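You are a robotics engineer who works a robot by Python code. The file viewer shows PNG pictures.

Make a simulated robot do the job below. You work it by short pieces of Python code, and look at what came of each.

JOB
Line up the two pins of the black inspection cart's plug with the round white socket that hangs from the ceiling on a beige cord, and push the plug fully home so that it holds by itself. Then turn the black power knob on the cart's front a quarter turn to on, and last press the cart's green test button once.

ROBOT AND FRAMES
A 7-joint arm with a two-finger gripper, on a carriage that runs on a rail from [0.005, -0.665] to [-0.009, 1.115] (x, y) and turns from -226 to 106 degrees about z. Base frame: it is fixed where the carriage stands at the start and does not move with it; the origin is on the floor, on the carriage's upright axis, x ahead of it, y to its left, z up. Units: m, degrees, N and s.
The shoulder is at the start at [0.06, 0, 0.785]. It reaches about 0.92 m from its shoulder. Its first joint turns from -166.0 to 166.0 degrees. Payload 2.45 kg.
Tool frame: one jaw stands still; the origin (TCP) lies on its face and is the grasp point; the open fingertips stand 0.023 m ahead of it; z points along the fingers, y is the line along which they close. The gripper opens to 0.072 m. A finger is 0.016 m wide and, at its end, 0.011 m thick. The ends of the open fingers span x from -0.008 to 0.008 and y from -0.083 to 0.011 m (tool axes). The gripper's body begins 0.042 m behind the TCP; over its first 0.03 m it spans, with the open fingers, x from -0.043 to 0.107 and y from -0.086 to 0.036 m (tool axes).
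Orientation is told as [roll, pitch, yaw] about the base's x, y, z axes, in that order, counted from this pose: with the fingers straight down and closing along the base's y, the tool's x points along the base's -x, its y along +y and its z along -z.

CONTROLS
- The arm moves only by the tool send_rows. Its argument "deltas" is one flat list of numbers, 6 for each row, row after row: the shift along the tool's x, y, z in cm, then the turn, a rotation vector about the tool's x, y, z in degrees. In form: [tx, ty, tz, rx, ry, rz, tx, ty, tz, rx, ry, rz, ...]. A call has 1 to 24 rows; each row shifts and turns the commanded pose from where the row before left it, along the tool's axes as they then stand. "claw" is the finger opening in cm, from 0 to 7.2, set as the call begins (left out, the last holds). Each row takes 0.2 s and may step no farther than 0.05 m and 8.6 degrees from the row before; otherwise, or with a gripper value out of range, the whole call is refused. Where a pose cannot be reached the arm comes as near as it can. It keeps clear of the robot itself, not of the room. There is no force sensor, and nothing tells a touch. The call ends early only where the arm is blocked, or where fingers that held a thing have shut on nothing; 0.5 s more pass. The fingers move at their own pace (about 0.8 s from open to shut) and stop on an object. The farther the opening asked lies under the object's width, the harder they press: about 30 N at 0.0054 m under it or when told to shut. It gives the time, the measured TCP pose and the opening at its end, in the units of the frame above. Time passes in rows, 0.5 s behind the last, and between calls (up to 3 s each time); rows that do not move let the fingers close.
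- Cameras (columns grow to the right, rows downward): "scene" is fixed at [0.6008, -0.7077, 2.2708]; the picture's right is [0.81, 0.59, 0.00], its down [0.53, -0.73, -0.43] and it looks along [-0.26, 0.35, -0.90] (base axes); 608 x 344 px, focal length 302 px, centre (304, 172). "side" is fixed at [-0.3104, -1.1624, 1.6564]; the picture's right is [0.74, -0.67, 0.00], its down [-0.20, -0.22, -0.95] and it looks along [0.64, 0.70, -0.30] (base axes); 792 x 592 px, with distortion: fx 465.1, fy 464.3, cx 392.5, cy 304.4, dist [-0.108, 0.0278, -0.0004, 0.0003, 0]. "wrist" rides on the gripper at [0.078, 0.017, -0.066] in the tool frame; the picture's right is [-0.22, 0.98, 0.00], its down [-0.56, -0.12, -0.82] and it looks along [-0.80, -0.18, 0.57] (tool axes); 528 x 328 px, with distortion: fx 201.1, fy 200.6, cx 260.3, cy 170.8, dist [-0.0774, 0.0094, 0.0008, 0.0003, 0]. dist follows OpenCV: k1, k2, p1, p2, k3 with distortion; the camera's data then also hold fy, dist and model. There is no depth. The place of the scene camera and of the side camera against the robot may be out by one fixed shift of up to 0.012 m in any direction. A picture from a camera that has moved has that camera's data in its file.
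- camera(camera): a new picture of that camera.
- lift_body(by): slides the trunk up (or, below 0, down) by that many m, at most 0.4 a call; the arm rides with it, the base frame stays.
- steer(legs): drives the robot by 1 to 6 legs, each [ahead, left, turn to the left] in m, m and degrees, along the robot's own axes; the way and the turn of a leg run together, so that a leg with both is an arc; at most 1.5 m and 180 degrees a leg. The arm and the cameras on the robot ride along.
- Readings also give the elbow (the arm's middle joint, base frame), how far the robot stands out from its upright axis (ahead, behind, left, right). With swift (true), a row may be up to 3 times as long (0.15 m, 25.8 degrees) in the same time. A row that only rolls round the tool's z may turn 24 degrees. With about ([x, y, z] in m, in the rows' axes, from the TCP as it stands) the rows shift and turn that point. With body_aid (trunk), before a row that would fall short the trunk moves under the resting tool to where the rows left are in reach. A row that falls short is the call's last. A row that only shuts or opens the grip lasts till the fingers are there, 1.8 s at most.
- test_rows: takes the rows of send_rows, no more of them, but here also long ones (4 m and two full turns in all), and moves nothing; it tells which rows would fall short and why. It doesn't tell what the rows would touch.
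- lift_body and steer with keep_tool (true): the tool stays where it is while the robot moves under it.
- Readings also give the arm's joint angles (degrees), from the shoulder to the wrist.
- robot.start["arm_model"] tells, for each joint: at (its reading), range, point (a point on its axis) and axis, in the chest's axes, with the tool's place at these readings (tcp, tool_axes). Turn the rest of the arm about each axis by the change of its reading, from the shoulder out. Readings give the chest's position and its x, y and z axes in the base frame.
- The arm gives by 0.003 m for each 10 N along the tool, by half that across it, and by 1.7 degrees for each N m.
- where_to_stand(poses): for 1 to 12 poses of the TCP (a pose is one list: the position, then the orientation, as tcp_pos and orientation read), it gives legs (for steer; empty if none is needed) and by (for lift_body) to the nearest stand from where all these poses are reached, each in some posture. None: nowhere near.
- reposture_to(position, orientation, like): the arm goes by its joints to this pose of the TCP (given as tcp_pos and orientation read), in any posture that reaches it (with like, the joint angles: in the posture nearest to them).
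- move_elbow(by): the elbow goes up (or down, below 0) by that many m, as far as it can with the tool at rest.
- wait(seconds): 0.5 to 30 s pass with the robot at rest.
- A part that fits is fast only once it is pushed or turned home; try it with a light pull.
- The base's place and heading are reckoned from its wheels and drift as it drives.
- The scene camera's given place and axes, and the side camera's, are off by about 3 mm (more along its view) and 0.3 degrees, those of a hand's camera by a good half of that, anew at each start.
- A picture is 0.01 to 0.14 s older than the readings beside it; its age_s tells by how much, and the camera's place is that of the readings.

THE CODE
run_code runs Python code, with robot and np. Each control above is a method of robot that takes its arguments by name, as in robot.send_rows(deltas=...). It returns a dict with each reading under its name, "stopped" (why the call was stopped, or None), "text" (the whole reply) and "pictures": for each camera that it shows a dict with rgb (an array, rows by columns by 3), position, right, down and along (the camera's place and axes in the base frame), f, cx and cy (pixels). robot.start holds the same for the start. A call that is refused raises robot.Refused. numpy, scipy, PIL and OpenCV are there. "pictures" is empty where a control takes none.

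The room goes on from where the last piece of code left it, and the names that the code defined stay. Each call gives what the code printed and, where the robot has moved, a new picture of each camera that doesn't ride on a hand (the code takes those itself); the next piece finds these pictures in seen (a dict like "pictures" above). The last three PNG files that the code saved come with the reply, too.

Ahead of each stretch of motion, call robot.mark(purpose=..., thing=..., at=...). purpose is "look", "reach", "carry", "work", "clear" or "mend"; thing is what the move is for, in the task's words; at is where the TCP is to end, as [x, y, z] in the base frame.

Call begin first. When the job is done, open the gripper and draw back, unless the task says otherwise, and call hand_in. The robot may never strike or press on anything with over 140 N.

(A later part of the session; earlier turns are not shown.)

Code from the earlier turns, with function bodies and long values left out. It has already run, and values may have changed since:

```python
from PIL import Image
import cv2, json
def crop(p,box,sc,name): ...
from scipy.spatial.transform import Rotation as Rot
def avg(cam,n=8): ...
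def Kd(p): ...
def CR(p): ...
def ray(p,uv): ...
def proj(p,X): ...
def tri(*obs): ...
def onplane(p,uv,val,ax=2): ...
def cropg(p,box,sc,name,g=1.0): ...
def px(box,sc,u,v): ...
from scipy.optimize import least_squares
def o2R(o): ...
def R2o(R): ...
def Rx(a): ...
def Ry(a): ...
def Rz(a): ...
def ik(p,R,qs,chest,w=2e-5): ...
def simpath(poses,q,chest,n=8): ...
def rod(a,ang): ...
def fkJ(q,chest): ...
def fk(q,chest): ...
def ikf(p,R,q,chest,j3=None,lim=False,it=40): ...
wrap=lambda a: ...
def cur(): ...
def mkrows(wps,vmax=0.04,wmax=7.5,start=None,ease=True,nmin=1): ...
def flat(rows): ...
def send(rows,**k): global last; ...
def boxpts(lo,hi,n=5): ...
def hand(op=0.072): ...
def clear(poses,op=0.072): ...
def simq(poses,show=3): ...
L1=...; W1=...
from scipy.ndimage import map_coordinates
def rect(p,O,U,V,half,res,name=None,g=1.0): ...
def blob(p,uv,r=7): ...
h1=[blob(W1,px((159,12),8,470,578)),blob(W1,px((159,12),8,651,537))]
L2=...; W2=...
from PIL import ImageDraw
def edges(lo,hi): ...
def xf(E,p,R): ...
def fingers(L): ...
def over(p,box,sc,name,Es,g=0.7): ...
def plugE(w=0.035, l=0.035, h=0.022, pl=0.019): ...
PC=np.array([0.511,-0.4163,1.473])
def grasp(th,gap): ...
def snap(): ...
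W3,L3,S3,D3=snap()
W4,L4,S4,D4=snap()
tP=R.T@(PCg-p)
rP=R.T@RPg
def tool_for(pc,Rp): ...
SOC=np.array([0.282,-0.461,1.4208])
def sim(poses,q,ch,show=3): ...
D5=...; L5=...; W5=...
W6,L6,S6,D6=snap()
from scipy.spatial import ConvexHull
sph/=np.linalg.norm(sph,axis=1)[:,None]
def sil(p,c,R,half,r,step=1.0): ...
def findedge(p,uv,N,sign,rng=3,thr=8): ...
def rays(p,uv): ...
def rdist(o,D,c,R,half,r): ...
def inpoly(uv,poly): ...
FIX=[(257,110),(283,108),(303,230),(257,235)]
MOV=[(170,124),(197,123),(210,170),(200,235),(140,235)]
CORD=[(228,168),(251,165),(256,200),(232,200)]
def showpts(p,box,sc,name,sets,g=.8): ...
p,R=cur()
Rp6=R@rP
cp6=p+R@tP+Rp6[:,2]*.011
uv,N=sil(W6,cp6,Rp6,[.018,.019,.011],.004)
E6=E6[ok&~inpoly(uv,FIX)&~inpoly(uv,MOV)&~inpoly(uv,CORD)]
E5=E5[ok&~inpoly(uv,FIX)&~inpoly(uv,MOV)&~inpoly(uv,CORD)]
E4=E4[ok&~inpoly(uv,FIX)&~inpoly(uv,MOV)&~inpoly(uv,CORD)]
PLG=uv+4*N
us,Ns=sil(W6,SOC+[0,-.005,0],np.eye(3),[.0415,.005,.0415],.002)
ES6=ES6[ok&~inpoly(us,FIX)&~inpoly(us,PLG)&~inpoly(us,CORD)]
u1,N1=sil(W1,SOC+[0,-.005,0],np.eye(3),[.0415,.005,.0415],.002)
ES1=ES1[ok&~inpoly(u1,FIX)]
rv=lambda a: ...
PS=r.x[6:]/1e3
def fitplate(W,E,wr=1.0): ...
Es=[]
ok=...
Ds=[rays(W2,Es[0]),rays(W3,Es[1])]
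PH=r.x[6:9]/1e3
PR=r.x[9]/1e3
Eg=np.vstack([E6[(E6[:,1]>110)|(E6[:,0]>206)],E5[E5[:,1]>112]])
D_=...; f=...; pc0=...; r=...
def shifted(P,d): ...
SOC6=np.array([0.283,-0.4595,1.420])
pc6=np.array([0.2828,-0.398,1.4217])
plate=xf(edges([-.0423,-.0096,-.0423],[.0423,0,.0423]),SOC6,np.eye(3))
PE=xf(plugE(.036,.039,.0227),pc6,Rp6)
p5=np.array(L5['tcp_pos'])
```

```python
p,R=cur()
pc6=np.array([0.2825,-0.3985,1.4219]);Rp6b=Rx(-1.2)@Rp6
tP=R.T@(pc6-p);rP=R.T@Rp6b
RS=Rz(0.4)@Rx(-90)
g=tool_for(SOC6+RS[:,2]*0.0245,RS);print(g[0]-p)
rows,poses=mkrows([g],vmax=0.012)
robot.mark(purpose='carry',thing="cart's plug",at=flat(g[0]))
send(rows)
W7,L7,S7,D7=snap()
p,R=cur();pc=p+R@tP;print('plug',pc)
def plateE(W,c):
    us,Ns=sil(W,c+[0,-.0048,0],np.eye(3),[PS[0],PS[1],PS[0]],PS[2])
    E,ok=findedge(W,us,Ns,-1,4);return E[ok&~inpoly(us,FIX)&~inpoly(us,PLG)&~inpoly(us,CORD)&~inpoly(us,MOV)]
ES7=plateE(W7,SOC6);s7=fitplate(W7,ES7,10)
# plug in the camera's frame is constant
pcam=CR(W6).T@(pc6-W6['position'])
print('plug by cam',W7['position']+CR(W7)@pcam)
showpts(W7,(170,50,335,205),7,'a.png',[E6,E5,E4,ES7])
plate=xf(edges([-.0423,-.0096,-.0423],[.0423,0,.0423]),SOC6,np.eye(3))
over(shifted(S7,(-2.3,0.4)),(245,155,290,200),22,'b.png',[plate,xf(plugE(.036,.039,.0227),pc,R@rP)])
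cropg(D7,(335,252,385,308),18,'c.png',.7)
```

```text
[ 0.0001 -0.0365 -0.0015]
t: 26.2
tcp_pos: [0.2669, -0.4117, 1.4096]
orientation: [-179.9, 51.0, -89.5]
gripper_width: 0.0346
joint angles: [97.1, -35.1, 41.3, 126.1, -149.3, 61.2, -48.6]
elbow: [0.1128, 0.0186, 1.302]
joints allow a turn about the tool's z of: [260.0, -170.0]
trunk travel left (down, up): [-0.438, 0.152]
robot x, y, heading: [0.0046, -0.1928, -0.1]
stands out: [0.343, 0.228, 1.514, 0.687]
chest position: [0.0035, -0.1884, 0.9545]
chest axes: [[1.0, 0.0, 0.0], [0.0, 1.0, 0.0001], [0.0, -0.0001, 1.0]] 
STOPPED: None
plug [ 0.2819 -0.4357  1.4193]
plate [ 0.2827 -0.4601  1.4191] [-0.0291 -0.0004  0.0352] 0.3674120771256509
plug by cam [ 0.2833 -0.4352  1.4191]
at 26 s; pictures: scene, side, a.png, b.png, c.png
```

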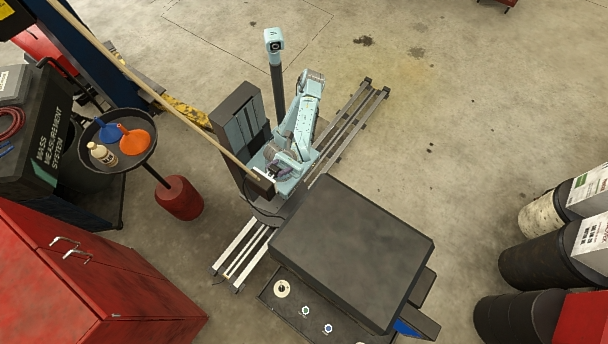

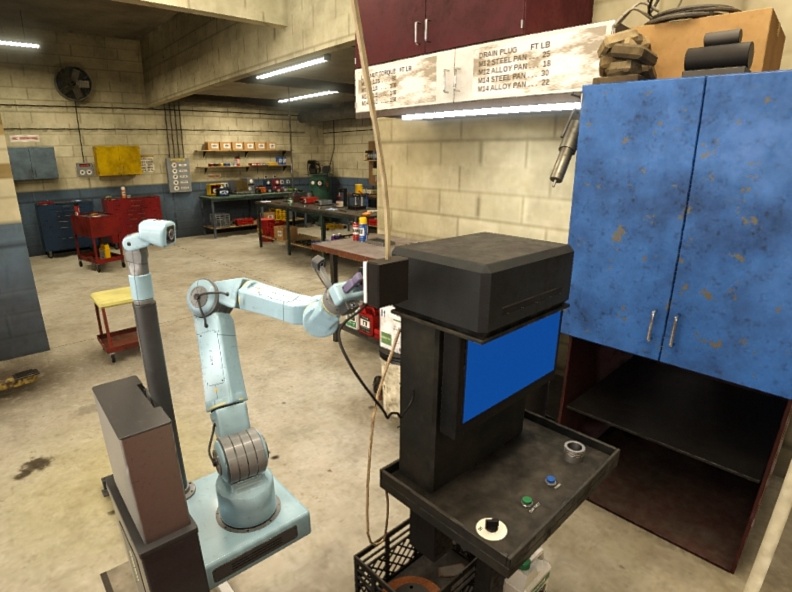

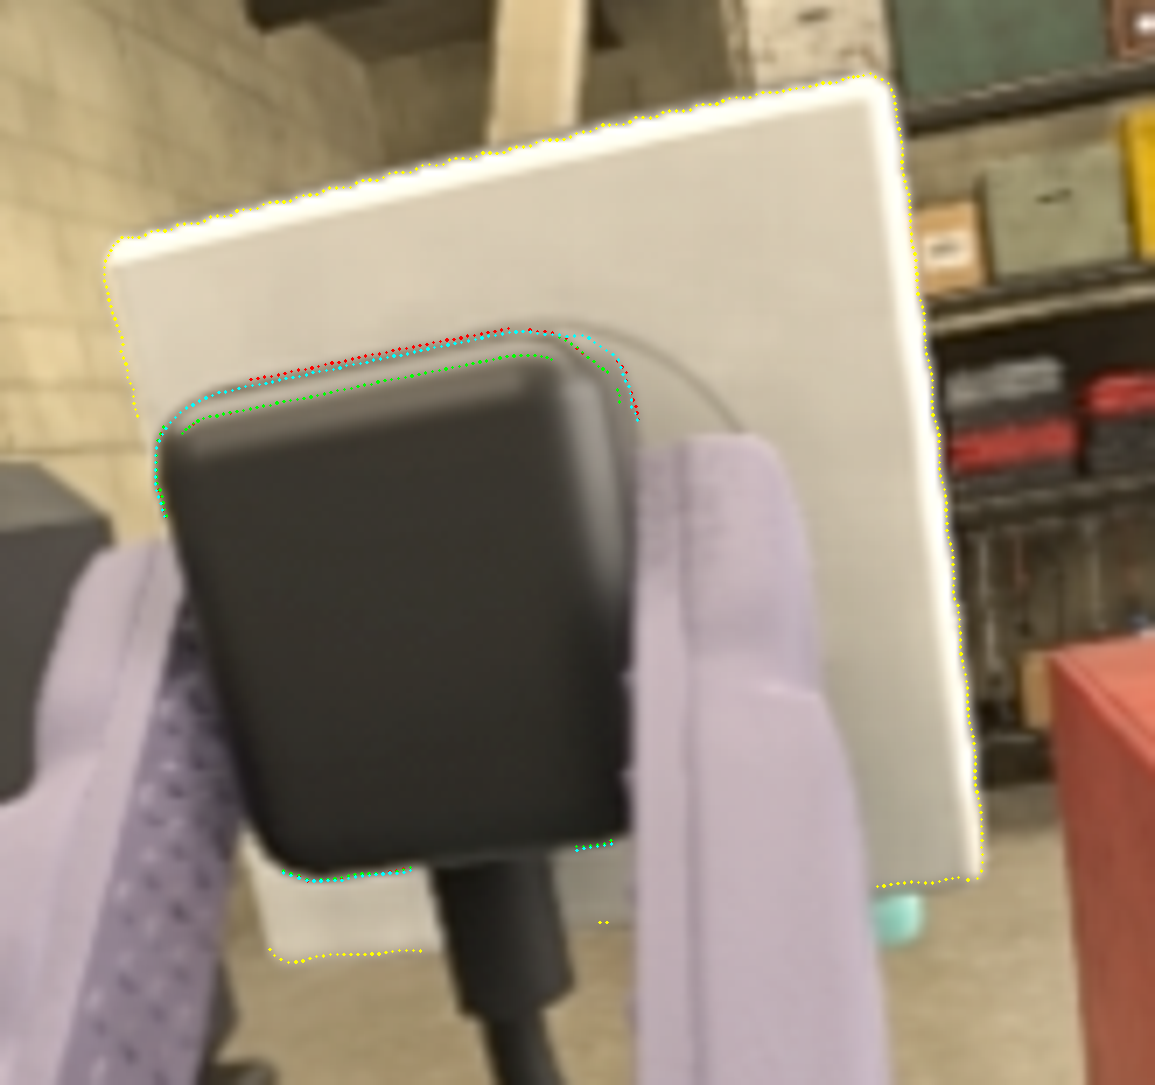

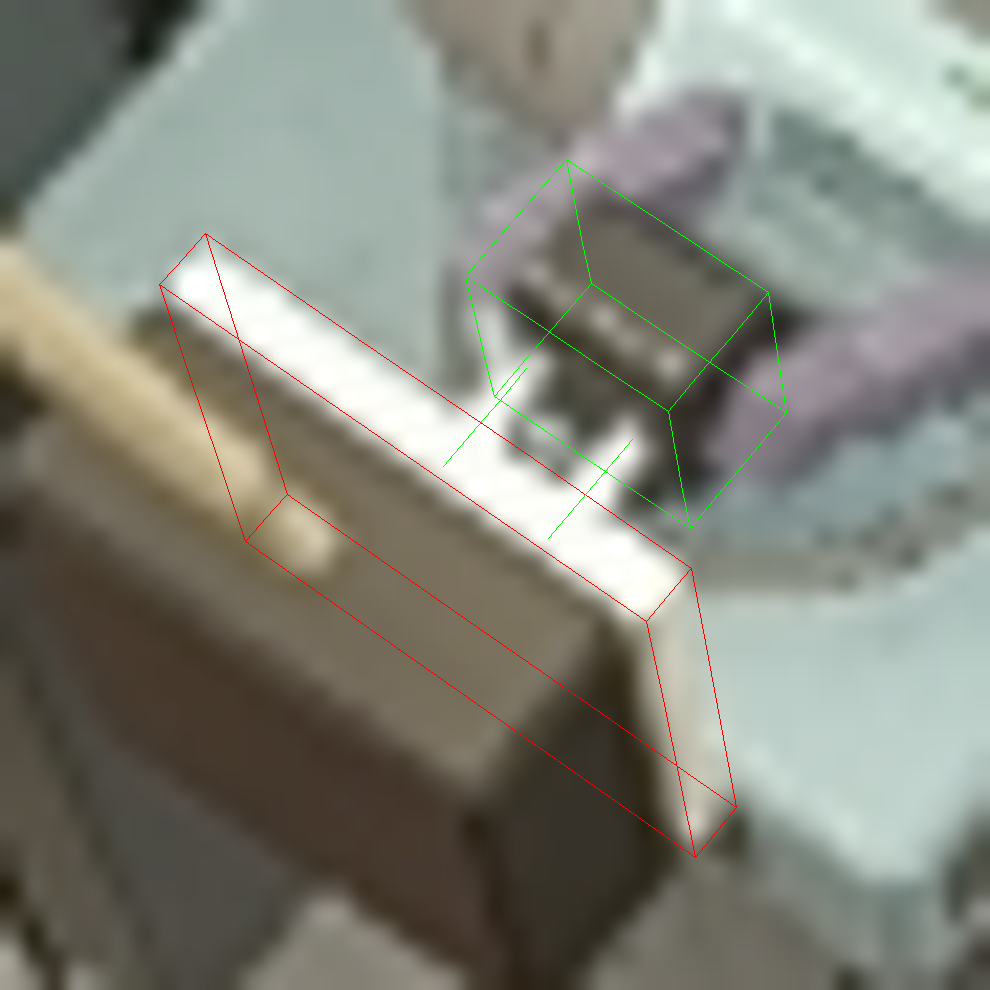

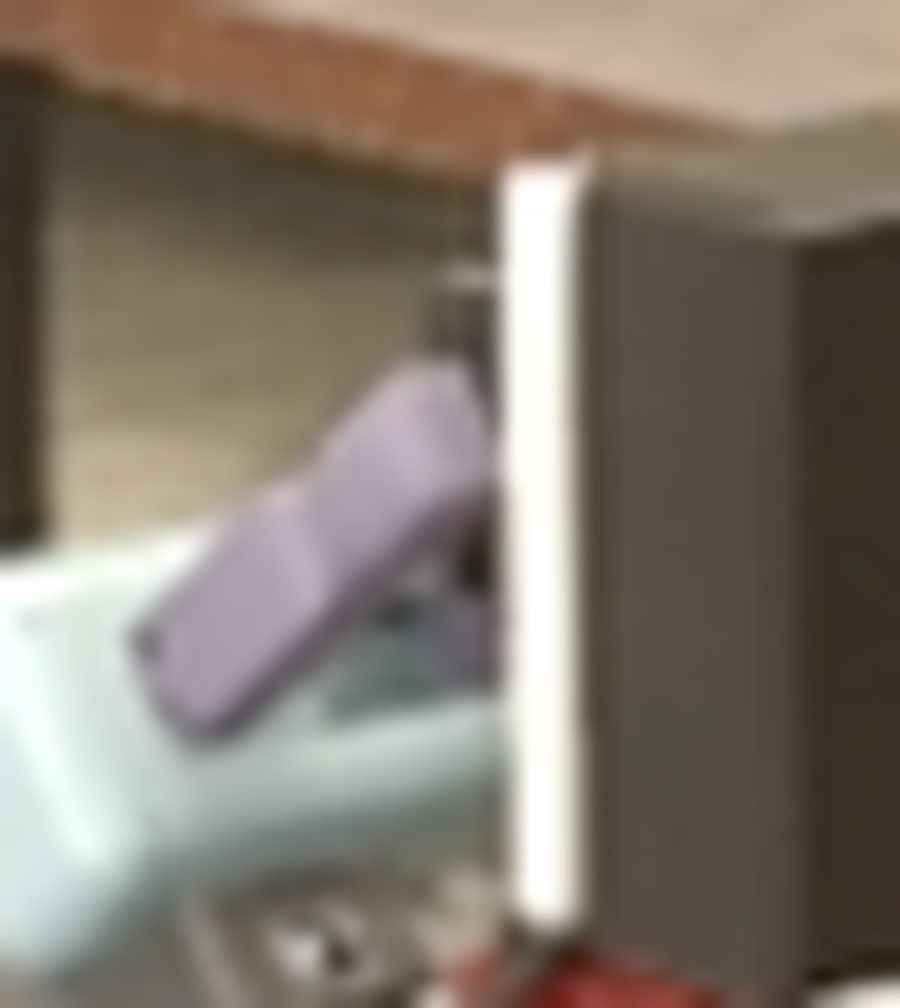

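```python
p7,R7=cur();din=-RS[:,2]
robot.mark(purpose='work',thing="cart's plug into the socket",at=flat(p7+din*0.025))
d=R7.T@(din*0.015+np.array([-0.0002,0,0]))*100
send([np.r_[d/5,0,0,0]]*5)
def check(nm='a.png'):
    W,L,S,D=snap();p,R=cur();print('moved',p-p7,Rot.from_matrix(R@R7.T).as_rotvec(degrees=True))
    E=plateE(W,SOC6);s=fitplate(W,E,10);print('plug-plate',W['position']+CR(W)@pcam-s)
    showpts(W,(160,35,345,215),6,nm,[E6,E5,E4,E])
    cropg(S,(245,155,290,200),20,'b.png',.7);cropg(D,(335,252,385,308),16,'c.png',.7)
    return W,L,S,D
W8,L8,S8,D8=check()
```

```text
t: 27.5
tcp_pos: [0.2661, -0.4234, 1.4078]
orientation: [-180.0, 51.1, -89.7]
gripper_width: 0.0346
joint angles: [98.0, -33.4, 41.7, 125.9, -151.0, 62.4, -48.1]
elbow: [0.1159, 0.0053, 1.3092]
joints allow a turn about the tool's z of: [260.0, -170.0]
trunk travel left (down, up): [-0.438, 0.152]
robot x, y, heading: [0.0046, -0.1927, -0.1]
stands out: [0.342, 0.228, 1.514, 0.688]
chest position: [0.0007, -0.1875, 0.954]
chest axes: [[1.0, 0.0001, 0.0004], [-0.0001, 1.0, -0.0007], [-0.0004, 0.0007, 1.0]] 
STOPPED: None
moved [-0.0008 -0.0117 -0.0018] [ 0.0996  0.0636 -0.1222]
plate [ 0.2805 -0.4613  1.4197] [-0.0148 -0.0847  0.015 ] 1.1357007685540117
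plug-plate [-0.0006  0.0134 -0.0016]
at 27 s; pictures: scene, side, a.png, b.png, c.png
```

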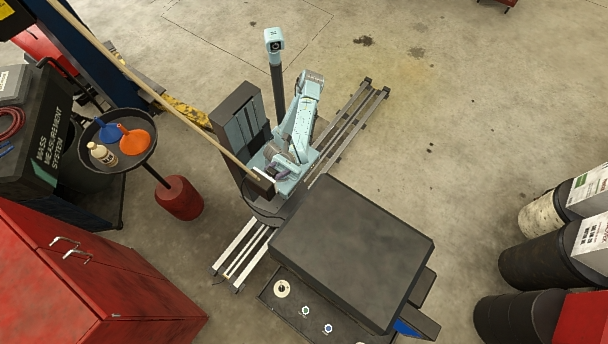

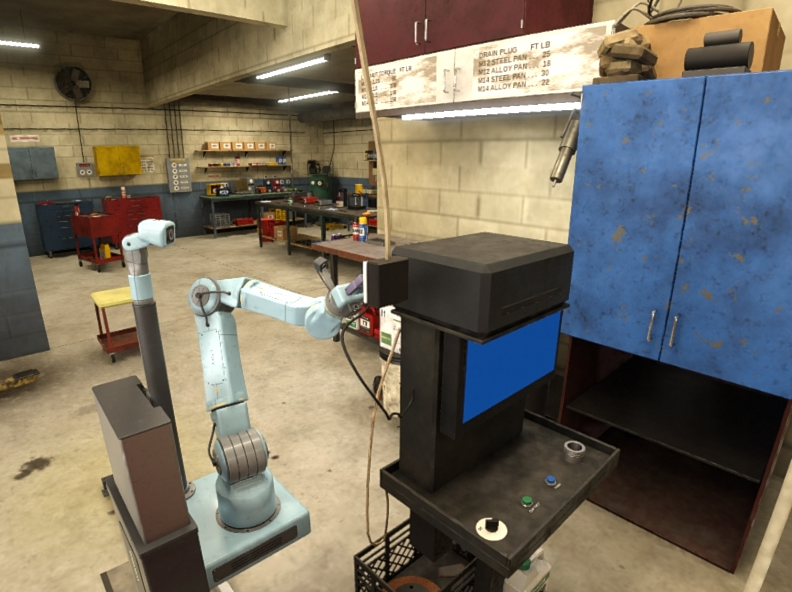

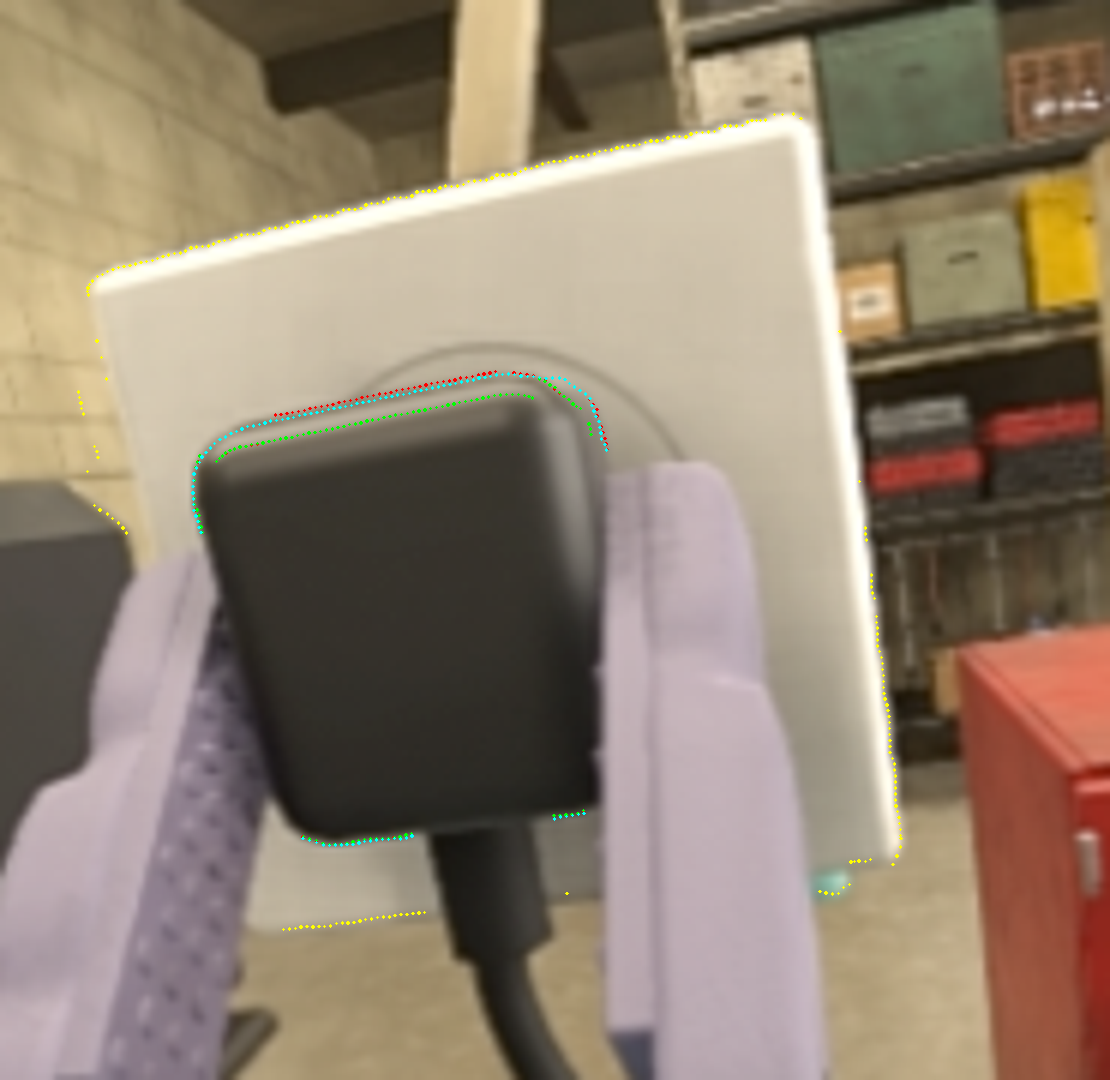

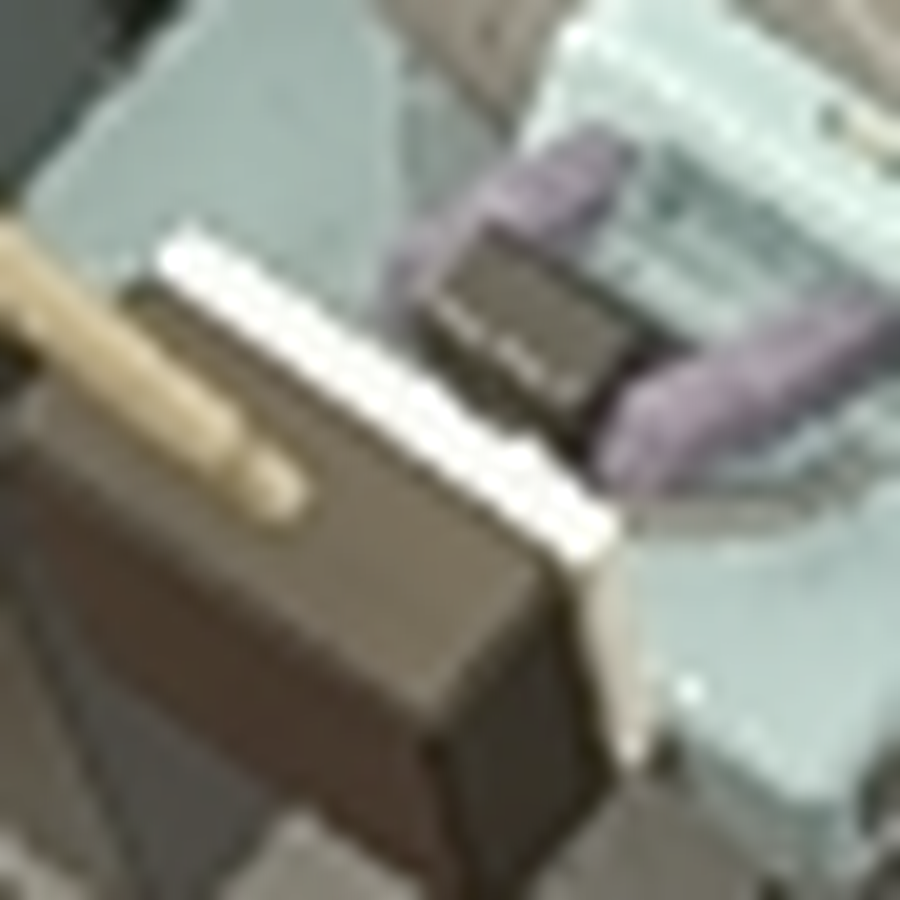

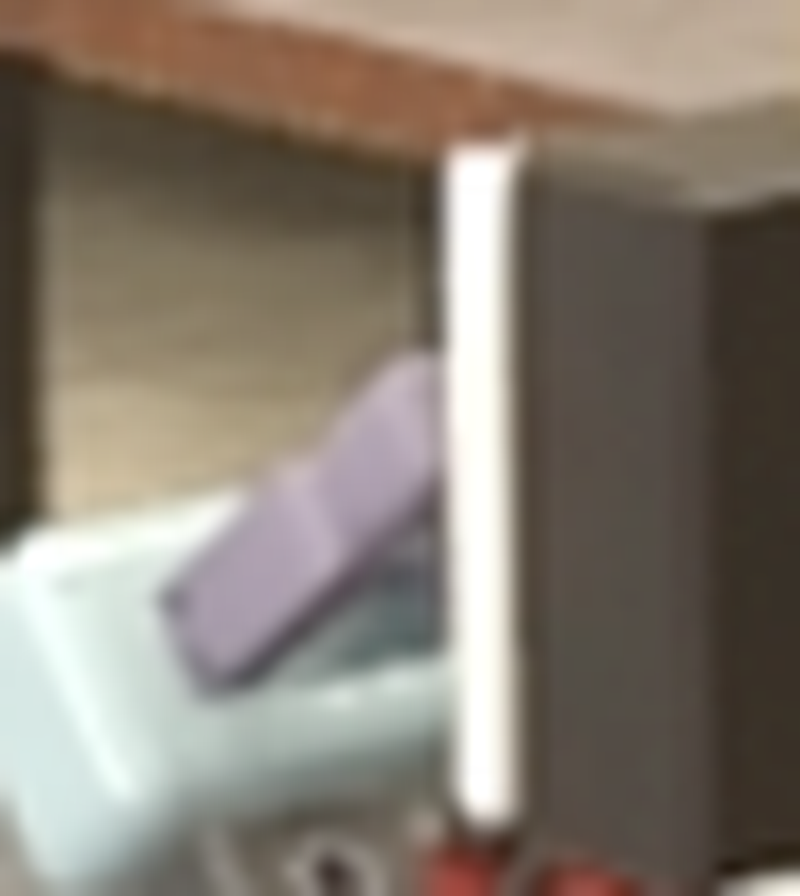

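```python
def plateE(W,c):
    us,Ns=sil(W,c+[0,-.0048,0],np.eye(3),[PS[0],PS[1],PS[0]],PS[2])
    Wb=dict(W);Wb['rgb']=W['rgb'][...,[2,2,2]]
    E,ok=findedge(Wb,us,Ns,-1,4,12);return E[ok&~inpoly(us,FIX)&~inpoly(us,PLG)&~inpoly(us,CORD)&~inpoly(us,MOV)]
def rel(W,c=SOC6):
    for it in range(3):
        E=plateE(W,c);D_=rays(W,E)
        def f(x):
            R_=rv(x[3:6]);return np.r_[1e3*rdist(W['position'],D_,c+x[:3]/1e3-R_[:,1]*PS[1],R_,[PS[0],PS[1],PS[0]],PS[2]),.3*x[3:6]]
        r=least_squares(f,np.zeros(6),loss='soft_l1' if it==0 else 'cauchy',f_scale=.25);c=c+r.x[:3]/1e3
    d=W['position']+CR(W)@pcam-c
    print('plate',c,r.x[3:],'plug-plate mm',(d*1e3).round(1));return d
d6=rel(W6);d7=rel(W7);d8=rel(W8)
p,R=cur()
over(shifted(S8,(-2.3,0.4)),(245,155,290,200),22,'b.png',[plate,xf(plugE(.036,.039,.0227),SOC6+d8,R@rP)])
```

```text
plate [ 0.283  -0.4594  1.4197] [-1.6709 -0.0398  0.1041] plug-plate mm [-0.5 60.9  2.2]
plate [ 0.2824 -0.4609  1.4187] [-2.6146  0.1484  1.2517] plug-plate mm [ 0.9 25.7  0.4]
plate [ 0.2801 -0.4626  1.4192] [-3.5269 -0.059   0.7614] plug-plate mm [-0.3 14.7 -1.1]
at 27 s; pictures: b.png
```

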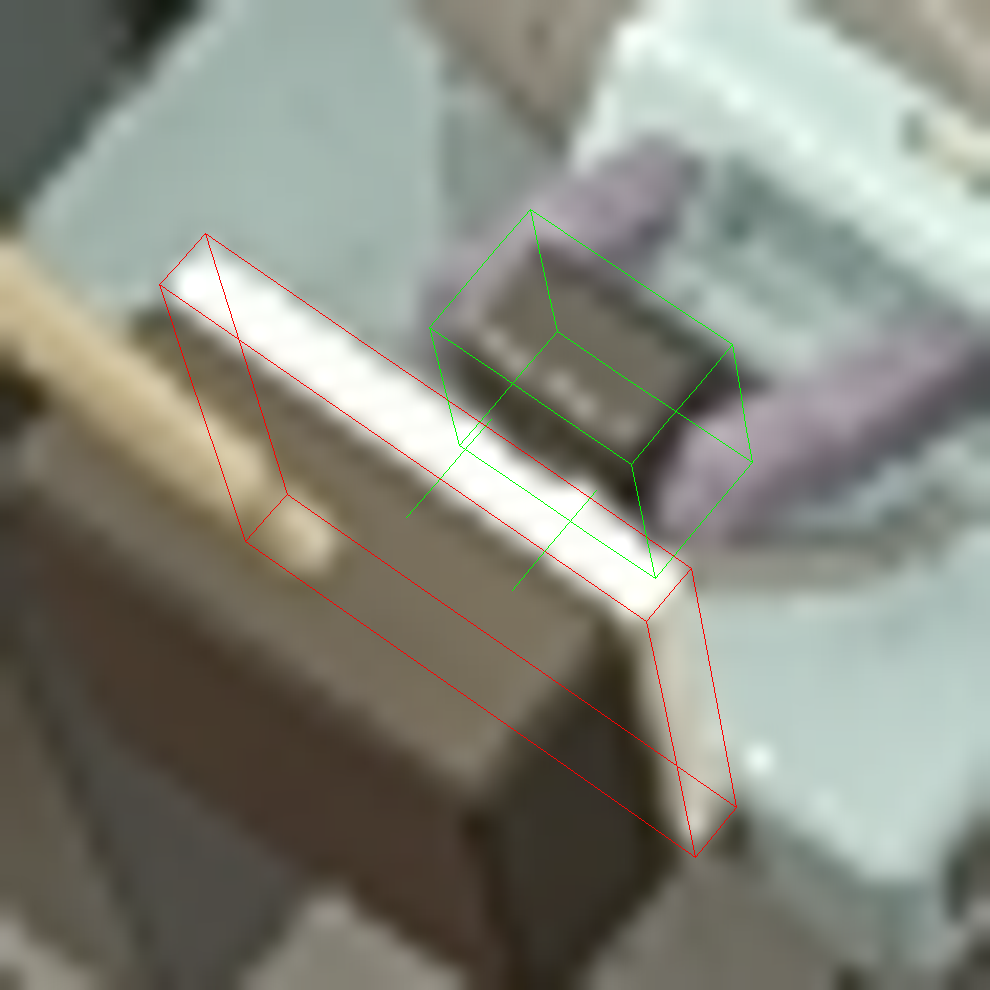

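```python
robot.mark(purpose='work',thing="cart's plug into the socket",at=flat(p7+din*0.0255))
d=R7.T@(din*0.014+np.array([0.0002,0,0.0012]))*100
send([np.r_[d/5,0,0,0]]*5)
def check(nm='a.png'):
    W,L,S,D=snap();p,R=cur();print('moved',p-p7,Rot.from_matrix(R@R7.T).as_rotvec(degrees=True))
    rel(W)
    showpts(W,(150,25,355,225),5,nm,[E6,E5,E4])
    cropg(S,(245,155,290,200),20,'b.png',.7);cropg(D,(335,252,385,308),16,'c.png',.7)
    return W,L,S,D
W9,L9,S9,D9=check()
```

```text
t: 28.8
tcp_pos: [0.2643, -0.4308, 1.4081]
orientation: [-179.9, 50.8, -89.3]
gripper_width: 0.0346
joint angles: [98.3, -31.9, 41.9, 125.6, -152.8, 63.4, -47.4]
elbow: [0.1166, -0.0043, 1.3142]
joints allow a turn about the tool's z of: [250.0, -170.0]
trunk travel left (down, up): [-0.438, 0.152]
robot x, y, heading: [0.0046, -0.1926, -0.1]
stands out: [0.342, 0.228, 1.514, 0.688]
chest position: [0.0023, -0.1857, 0.9544]
chest axes: [[1.0, 0.0001, 0.0006], [-0.0001, 1.0, -0.0022], [-0.0006, 0.0022, 1.0]] 
STOPPED: None
moved [-0.0026 -0.0191 -0.0015] [-0.2    -0.0021  0.2   ]
plate [ 0.2818 -0.462   1.4198] [-2.7073  0.1126  0.7641] plug-plate mm [-0.3  7.  -0.7]
at 29 s; pictures: scene, side, a.png, b.png, c.png
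```

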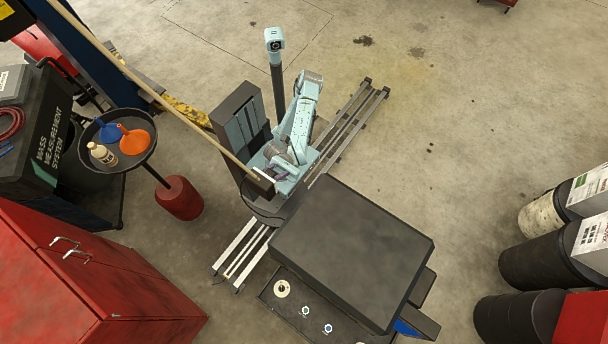

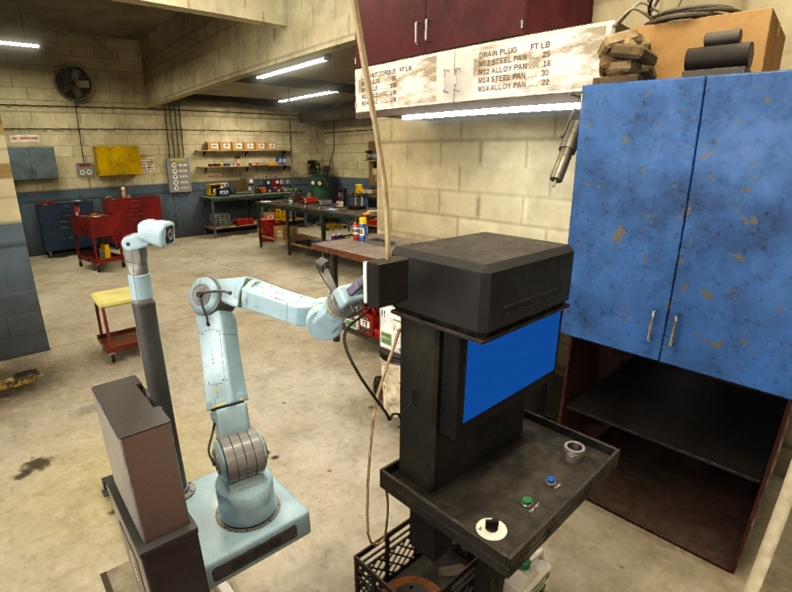

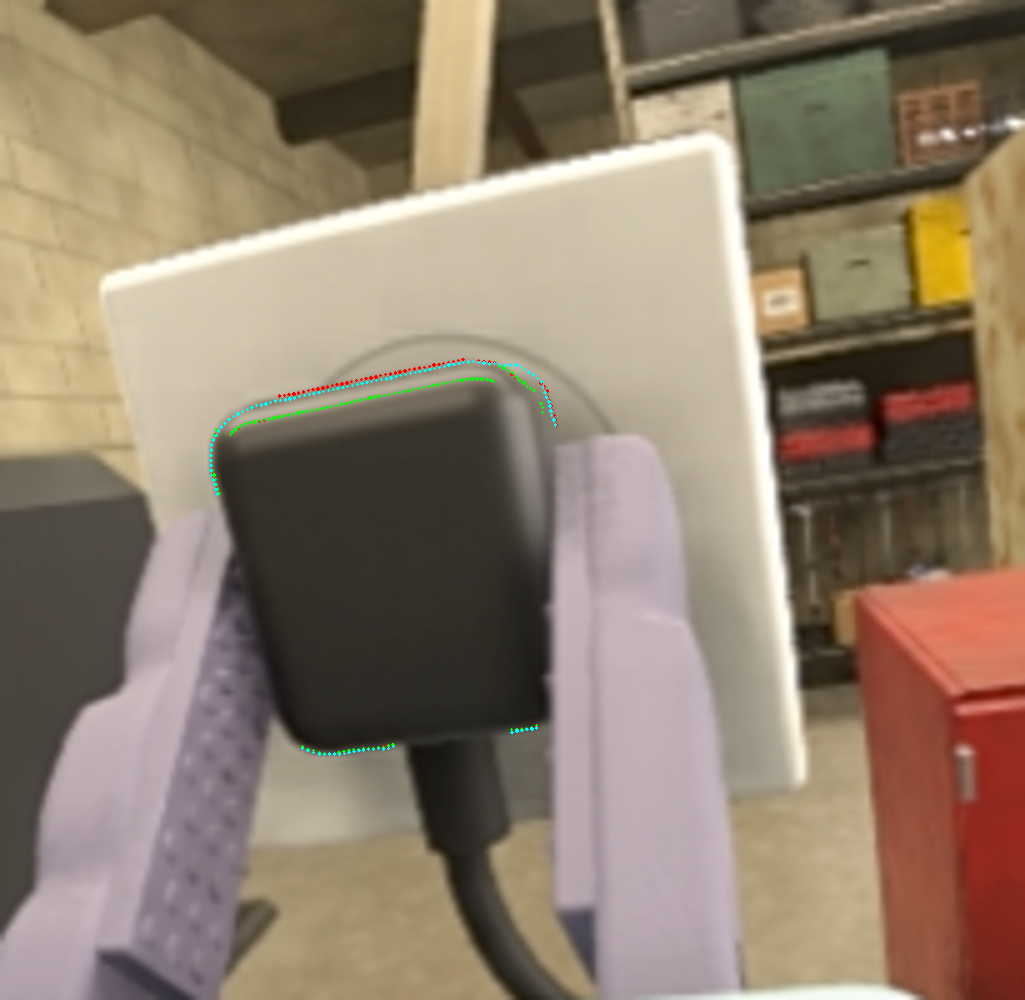

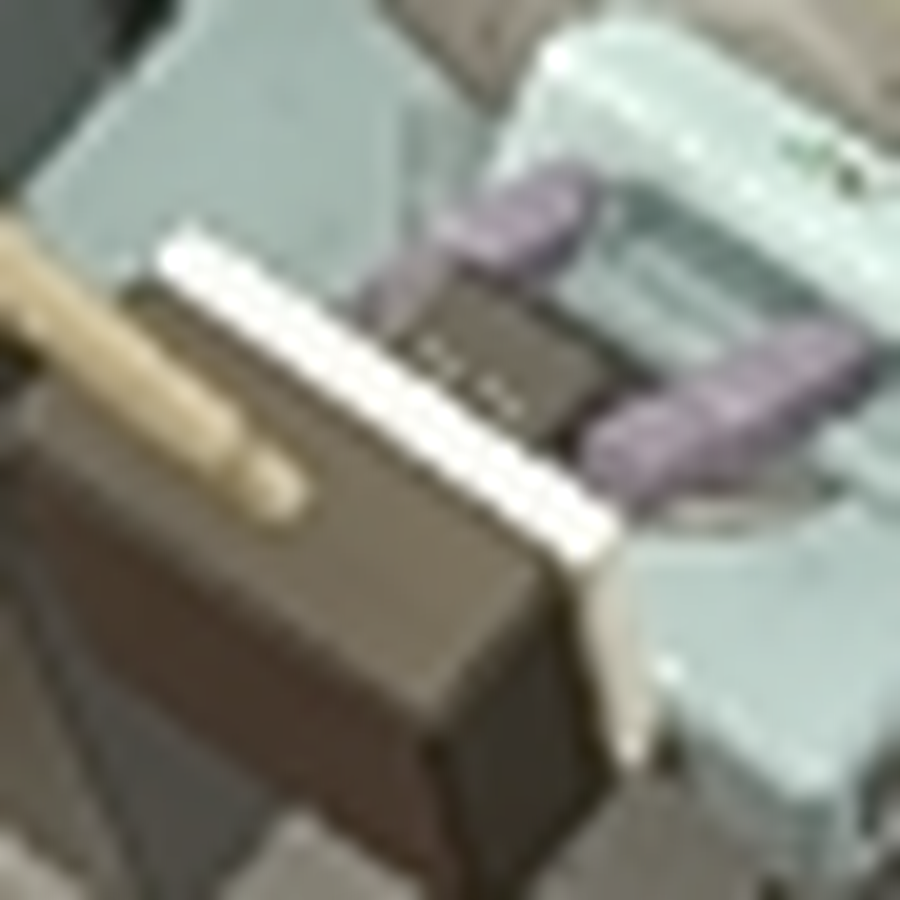

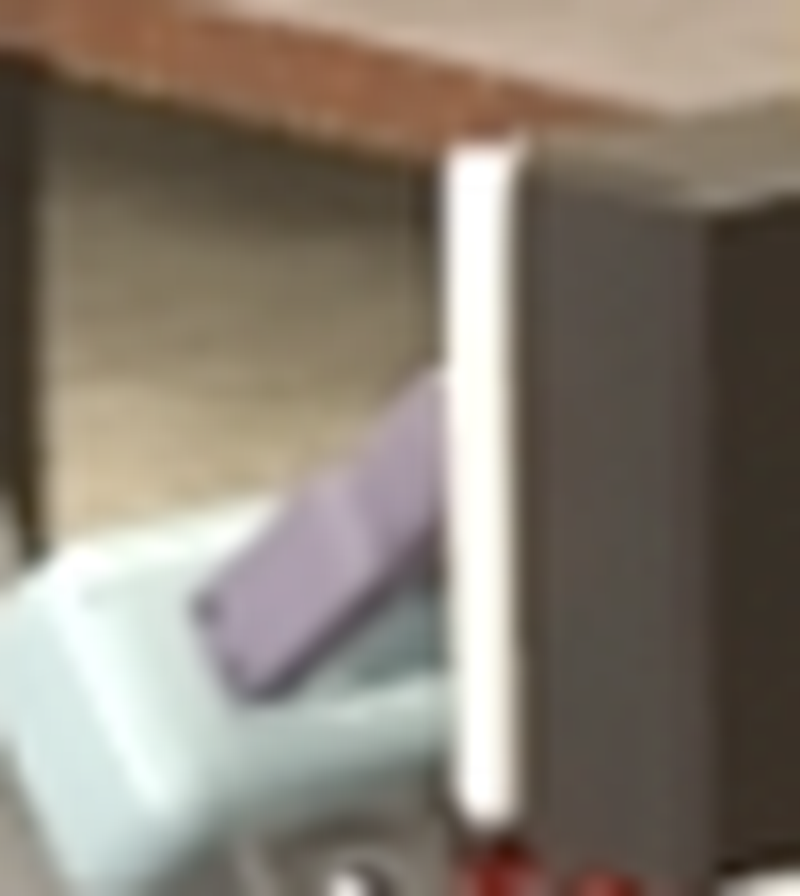

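```python
robot.mark(purpose='work',thing="cart's plug into the socket",at=flat(p7+din*0.0255))
d=R7.T@(din*0.009+np.array([0.0004,0,0.0008]))*100
send([np.r_[d/4,0,0,0]]*4)
W10,L10,S10,D10=check()
```

```text
t: 29.8
tcp_pos: [0.266, -0.4358, 1.4094]
orientation: [-179.8, 50.6, -89.2]
gripper_width: 0.0352
joint angles: [98.9, -30.8, 42.1, 125.1, -153.8, 64.1, -47.1]
elbow: [0.1151, -0.0104, 1.3194]
joints allow a turn about the tool's z of: [250.0, -170.0]
trunk travel left (down, up): [-0.438, 0.152]
robot x, y, heading: [0.0046, -0.1926, -0.1]
stands out: [0.342, 0.228, 1.514, 0.688]
chest position: [0.0014, -0.1861, 0.9545]
chest axes: [[1.0, 0.0002, 0.0008], [-0.0002, 1.0, -0.0031], [-0.0008, 0.0031, 1.0]] 
STOPPED: None
moved [-0.0009 -0.0241 -0.0002] [-0.3993 -0.0677  0.2225]
plate [ 0.283  -0.4592  1.4196] [-3.0973 -0.0443  0.2441] plug-plate mm [-0.2  1.1  0.4]
at 30 s; pictures: scene, side, a.png, b.png, c.png
```

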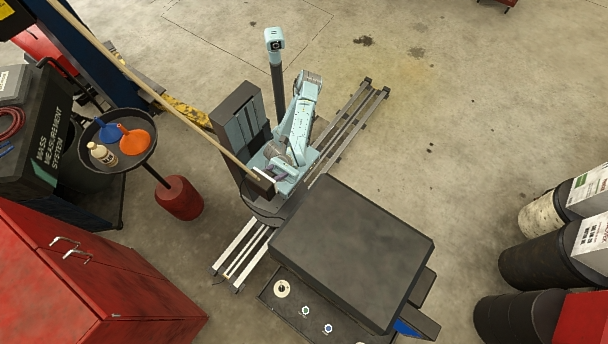

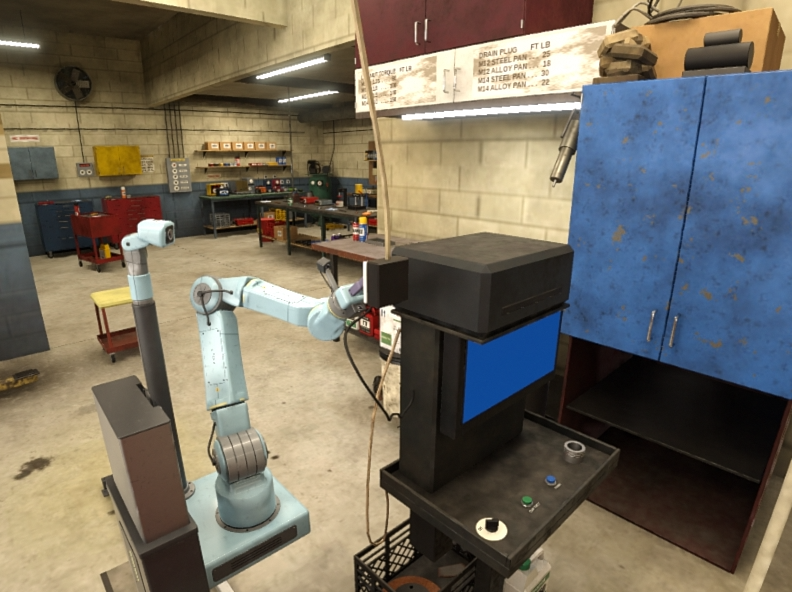

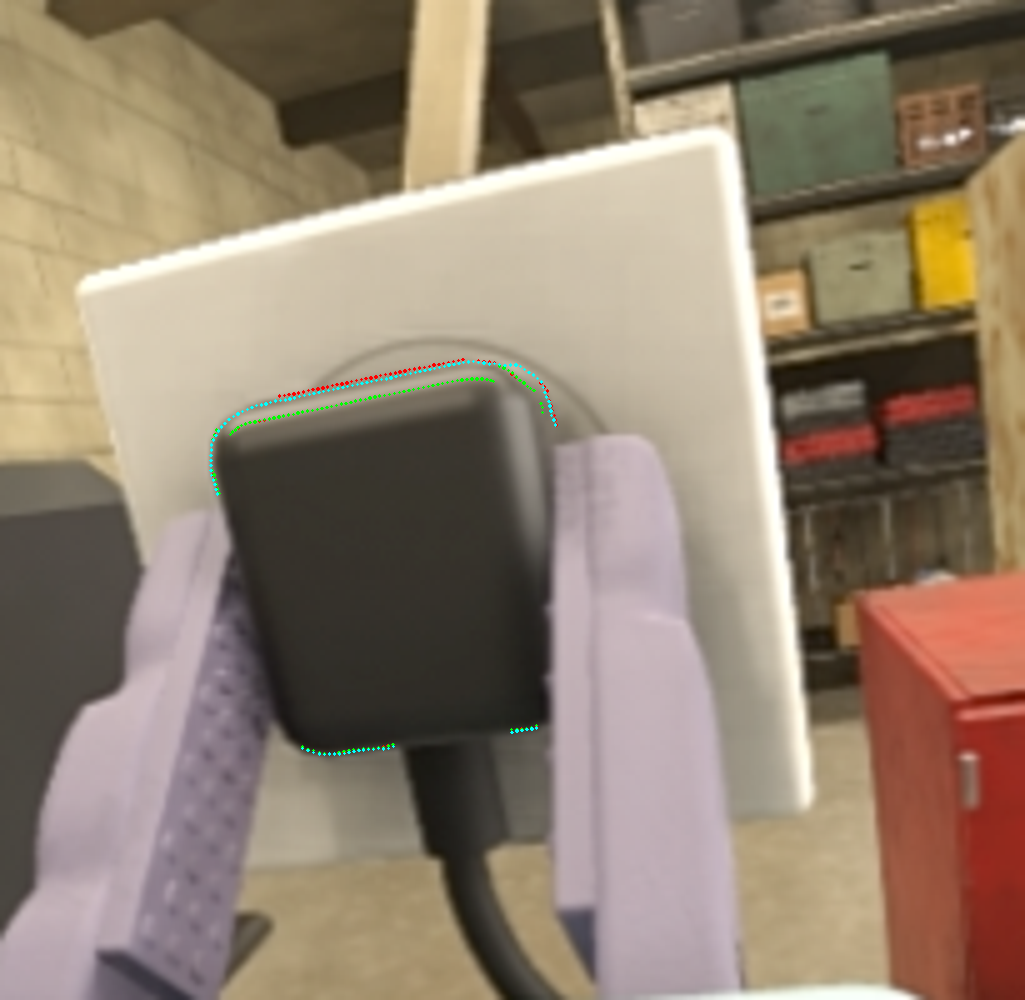

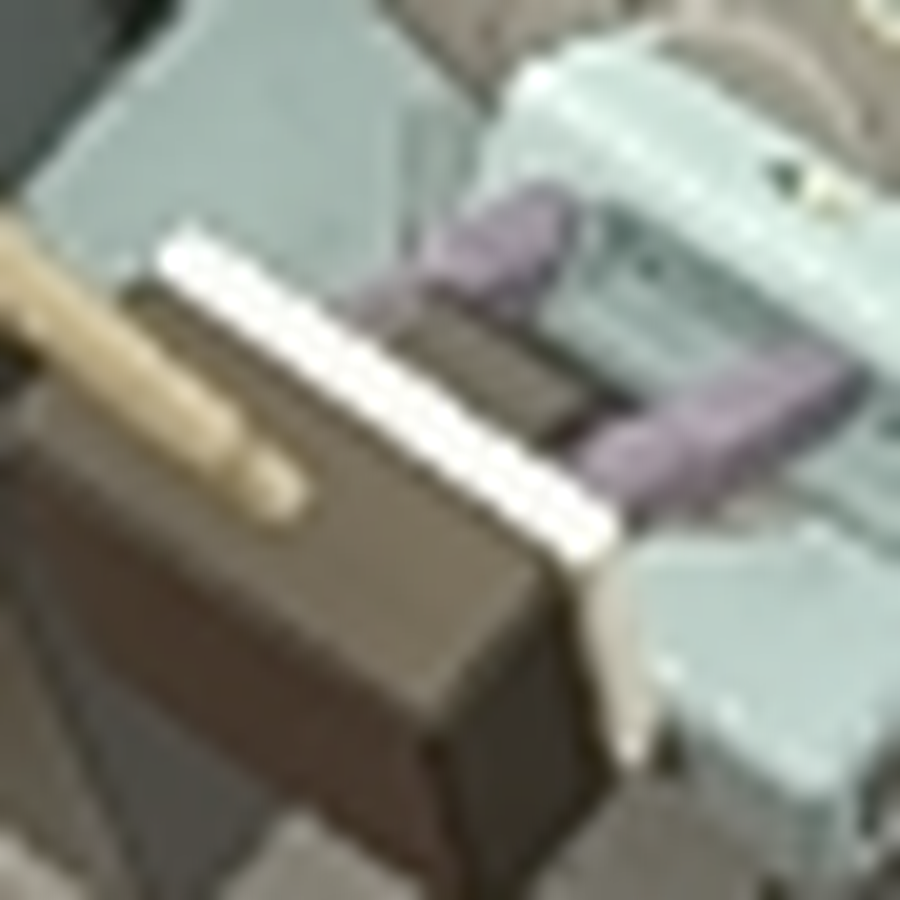

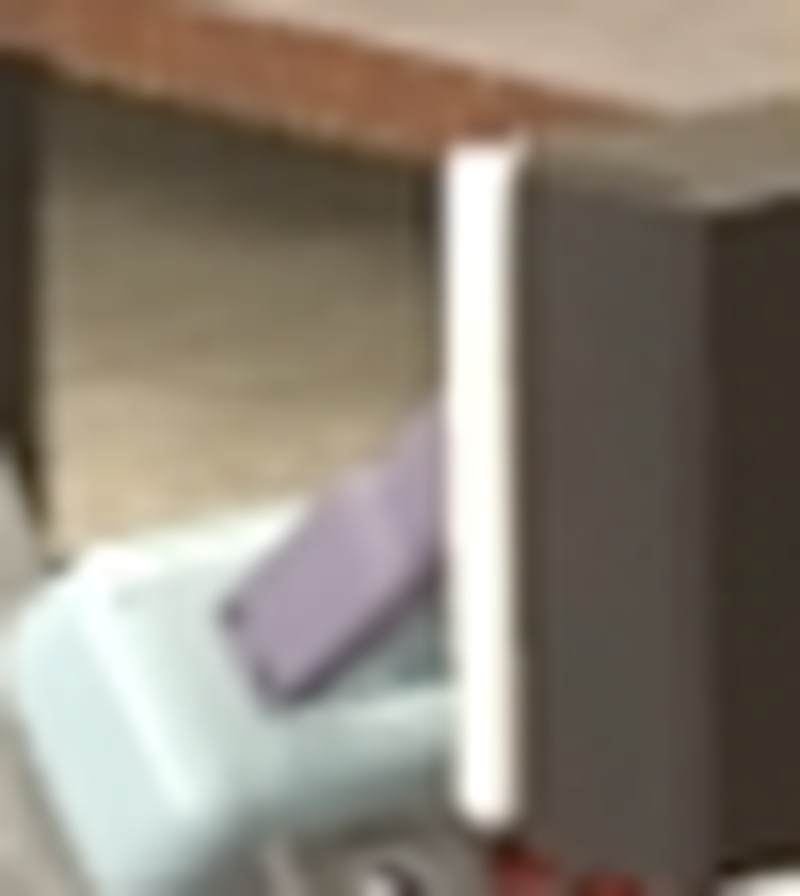

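```python
robot.mark(purpose='work',thing="cart's plug into the socket",at=flat(p7+din*0.0255))
d=R7.T@(din*0.0045+np.array([0.0001,0,0.0003]))*100
send([np.r_[d/2,0,0,0]]*2)
W11,L11,S11,D11=check()
```

```text
t: 30.4
tcp_pos: [0.266, -0.4362, 1.4094]
orientation: [-179.7, 50.1, -88.9]
gripper_width: 0.0348
joint angles: [99.1, -30.4, 42.3, 125.2, -154.8, 64.9, -46.7]
elbow: [0.1175, -0.015, 1.3207]
joints allow a turn about the tool's z of: [250.0, -170.0]
trunk travel left (down, up): [-0.438, 0.152]
robot x, y, heading: [0.0046, -0.1926, -0.1]
stands out: [0.342, 0.228, 1.514, 0.688]
chest position: [0.0007, -0.1847, 0.9552]
chest axes: [[1.0, 0.0003, 0.0009], [-0.0003, 1.0, -0.0039], [-0.0009, 0.0039, 1.0]] 
STOPPED: None
moved [-0.0009 -0.0245 -0.0002] [-0.8981 -0.1396  0.4455]
plate [ 0.282  -0.4618  1.4197] [-3.722   0.0479  0.4794] plug-plate mm [-0.   1.1  0.8]
at 30 s; pictures: scene, side, a.png, b.png, c.png
```

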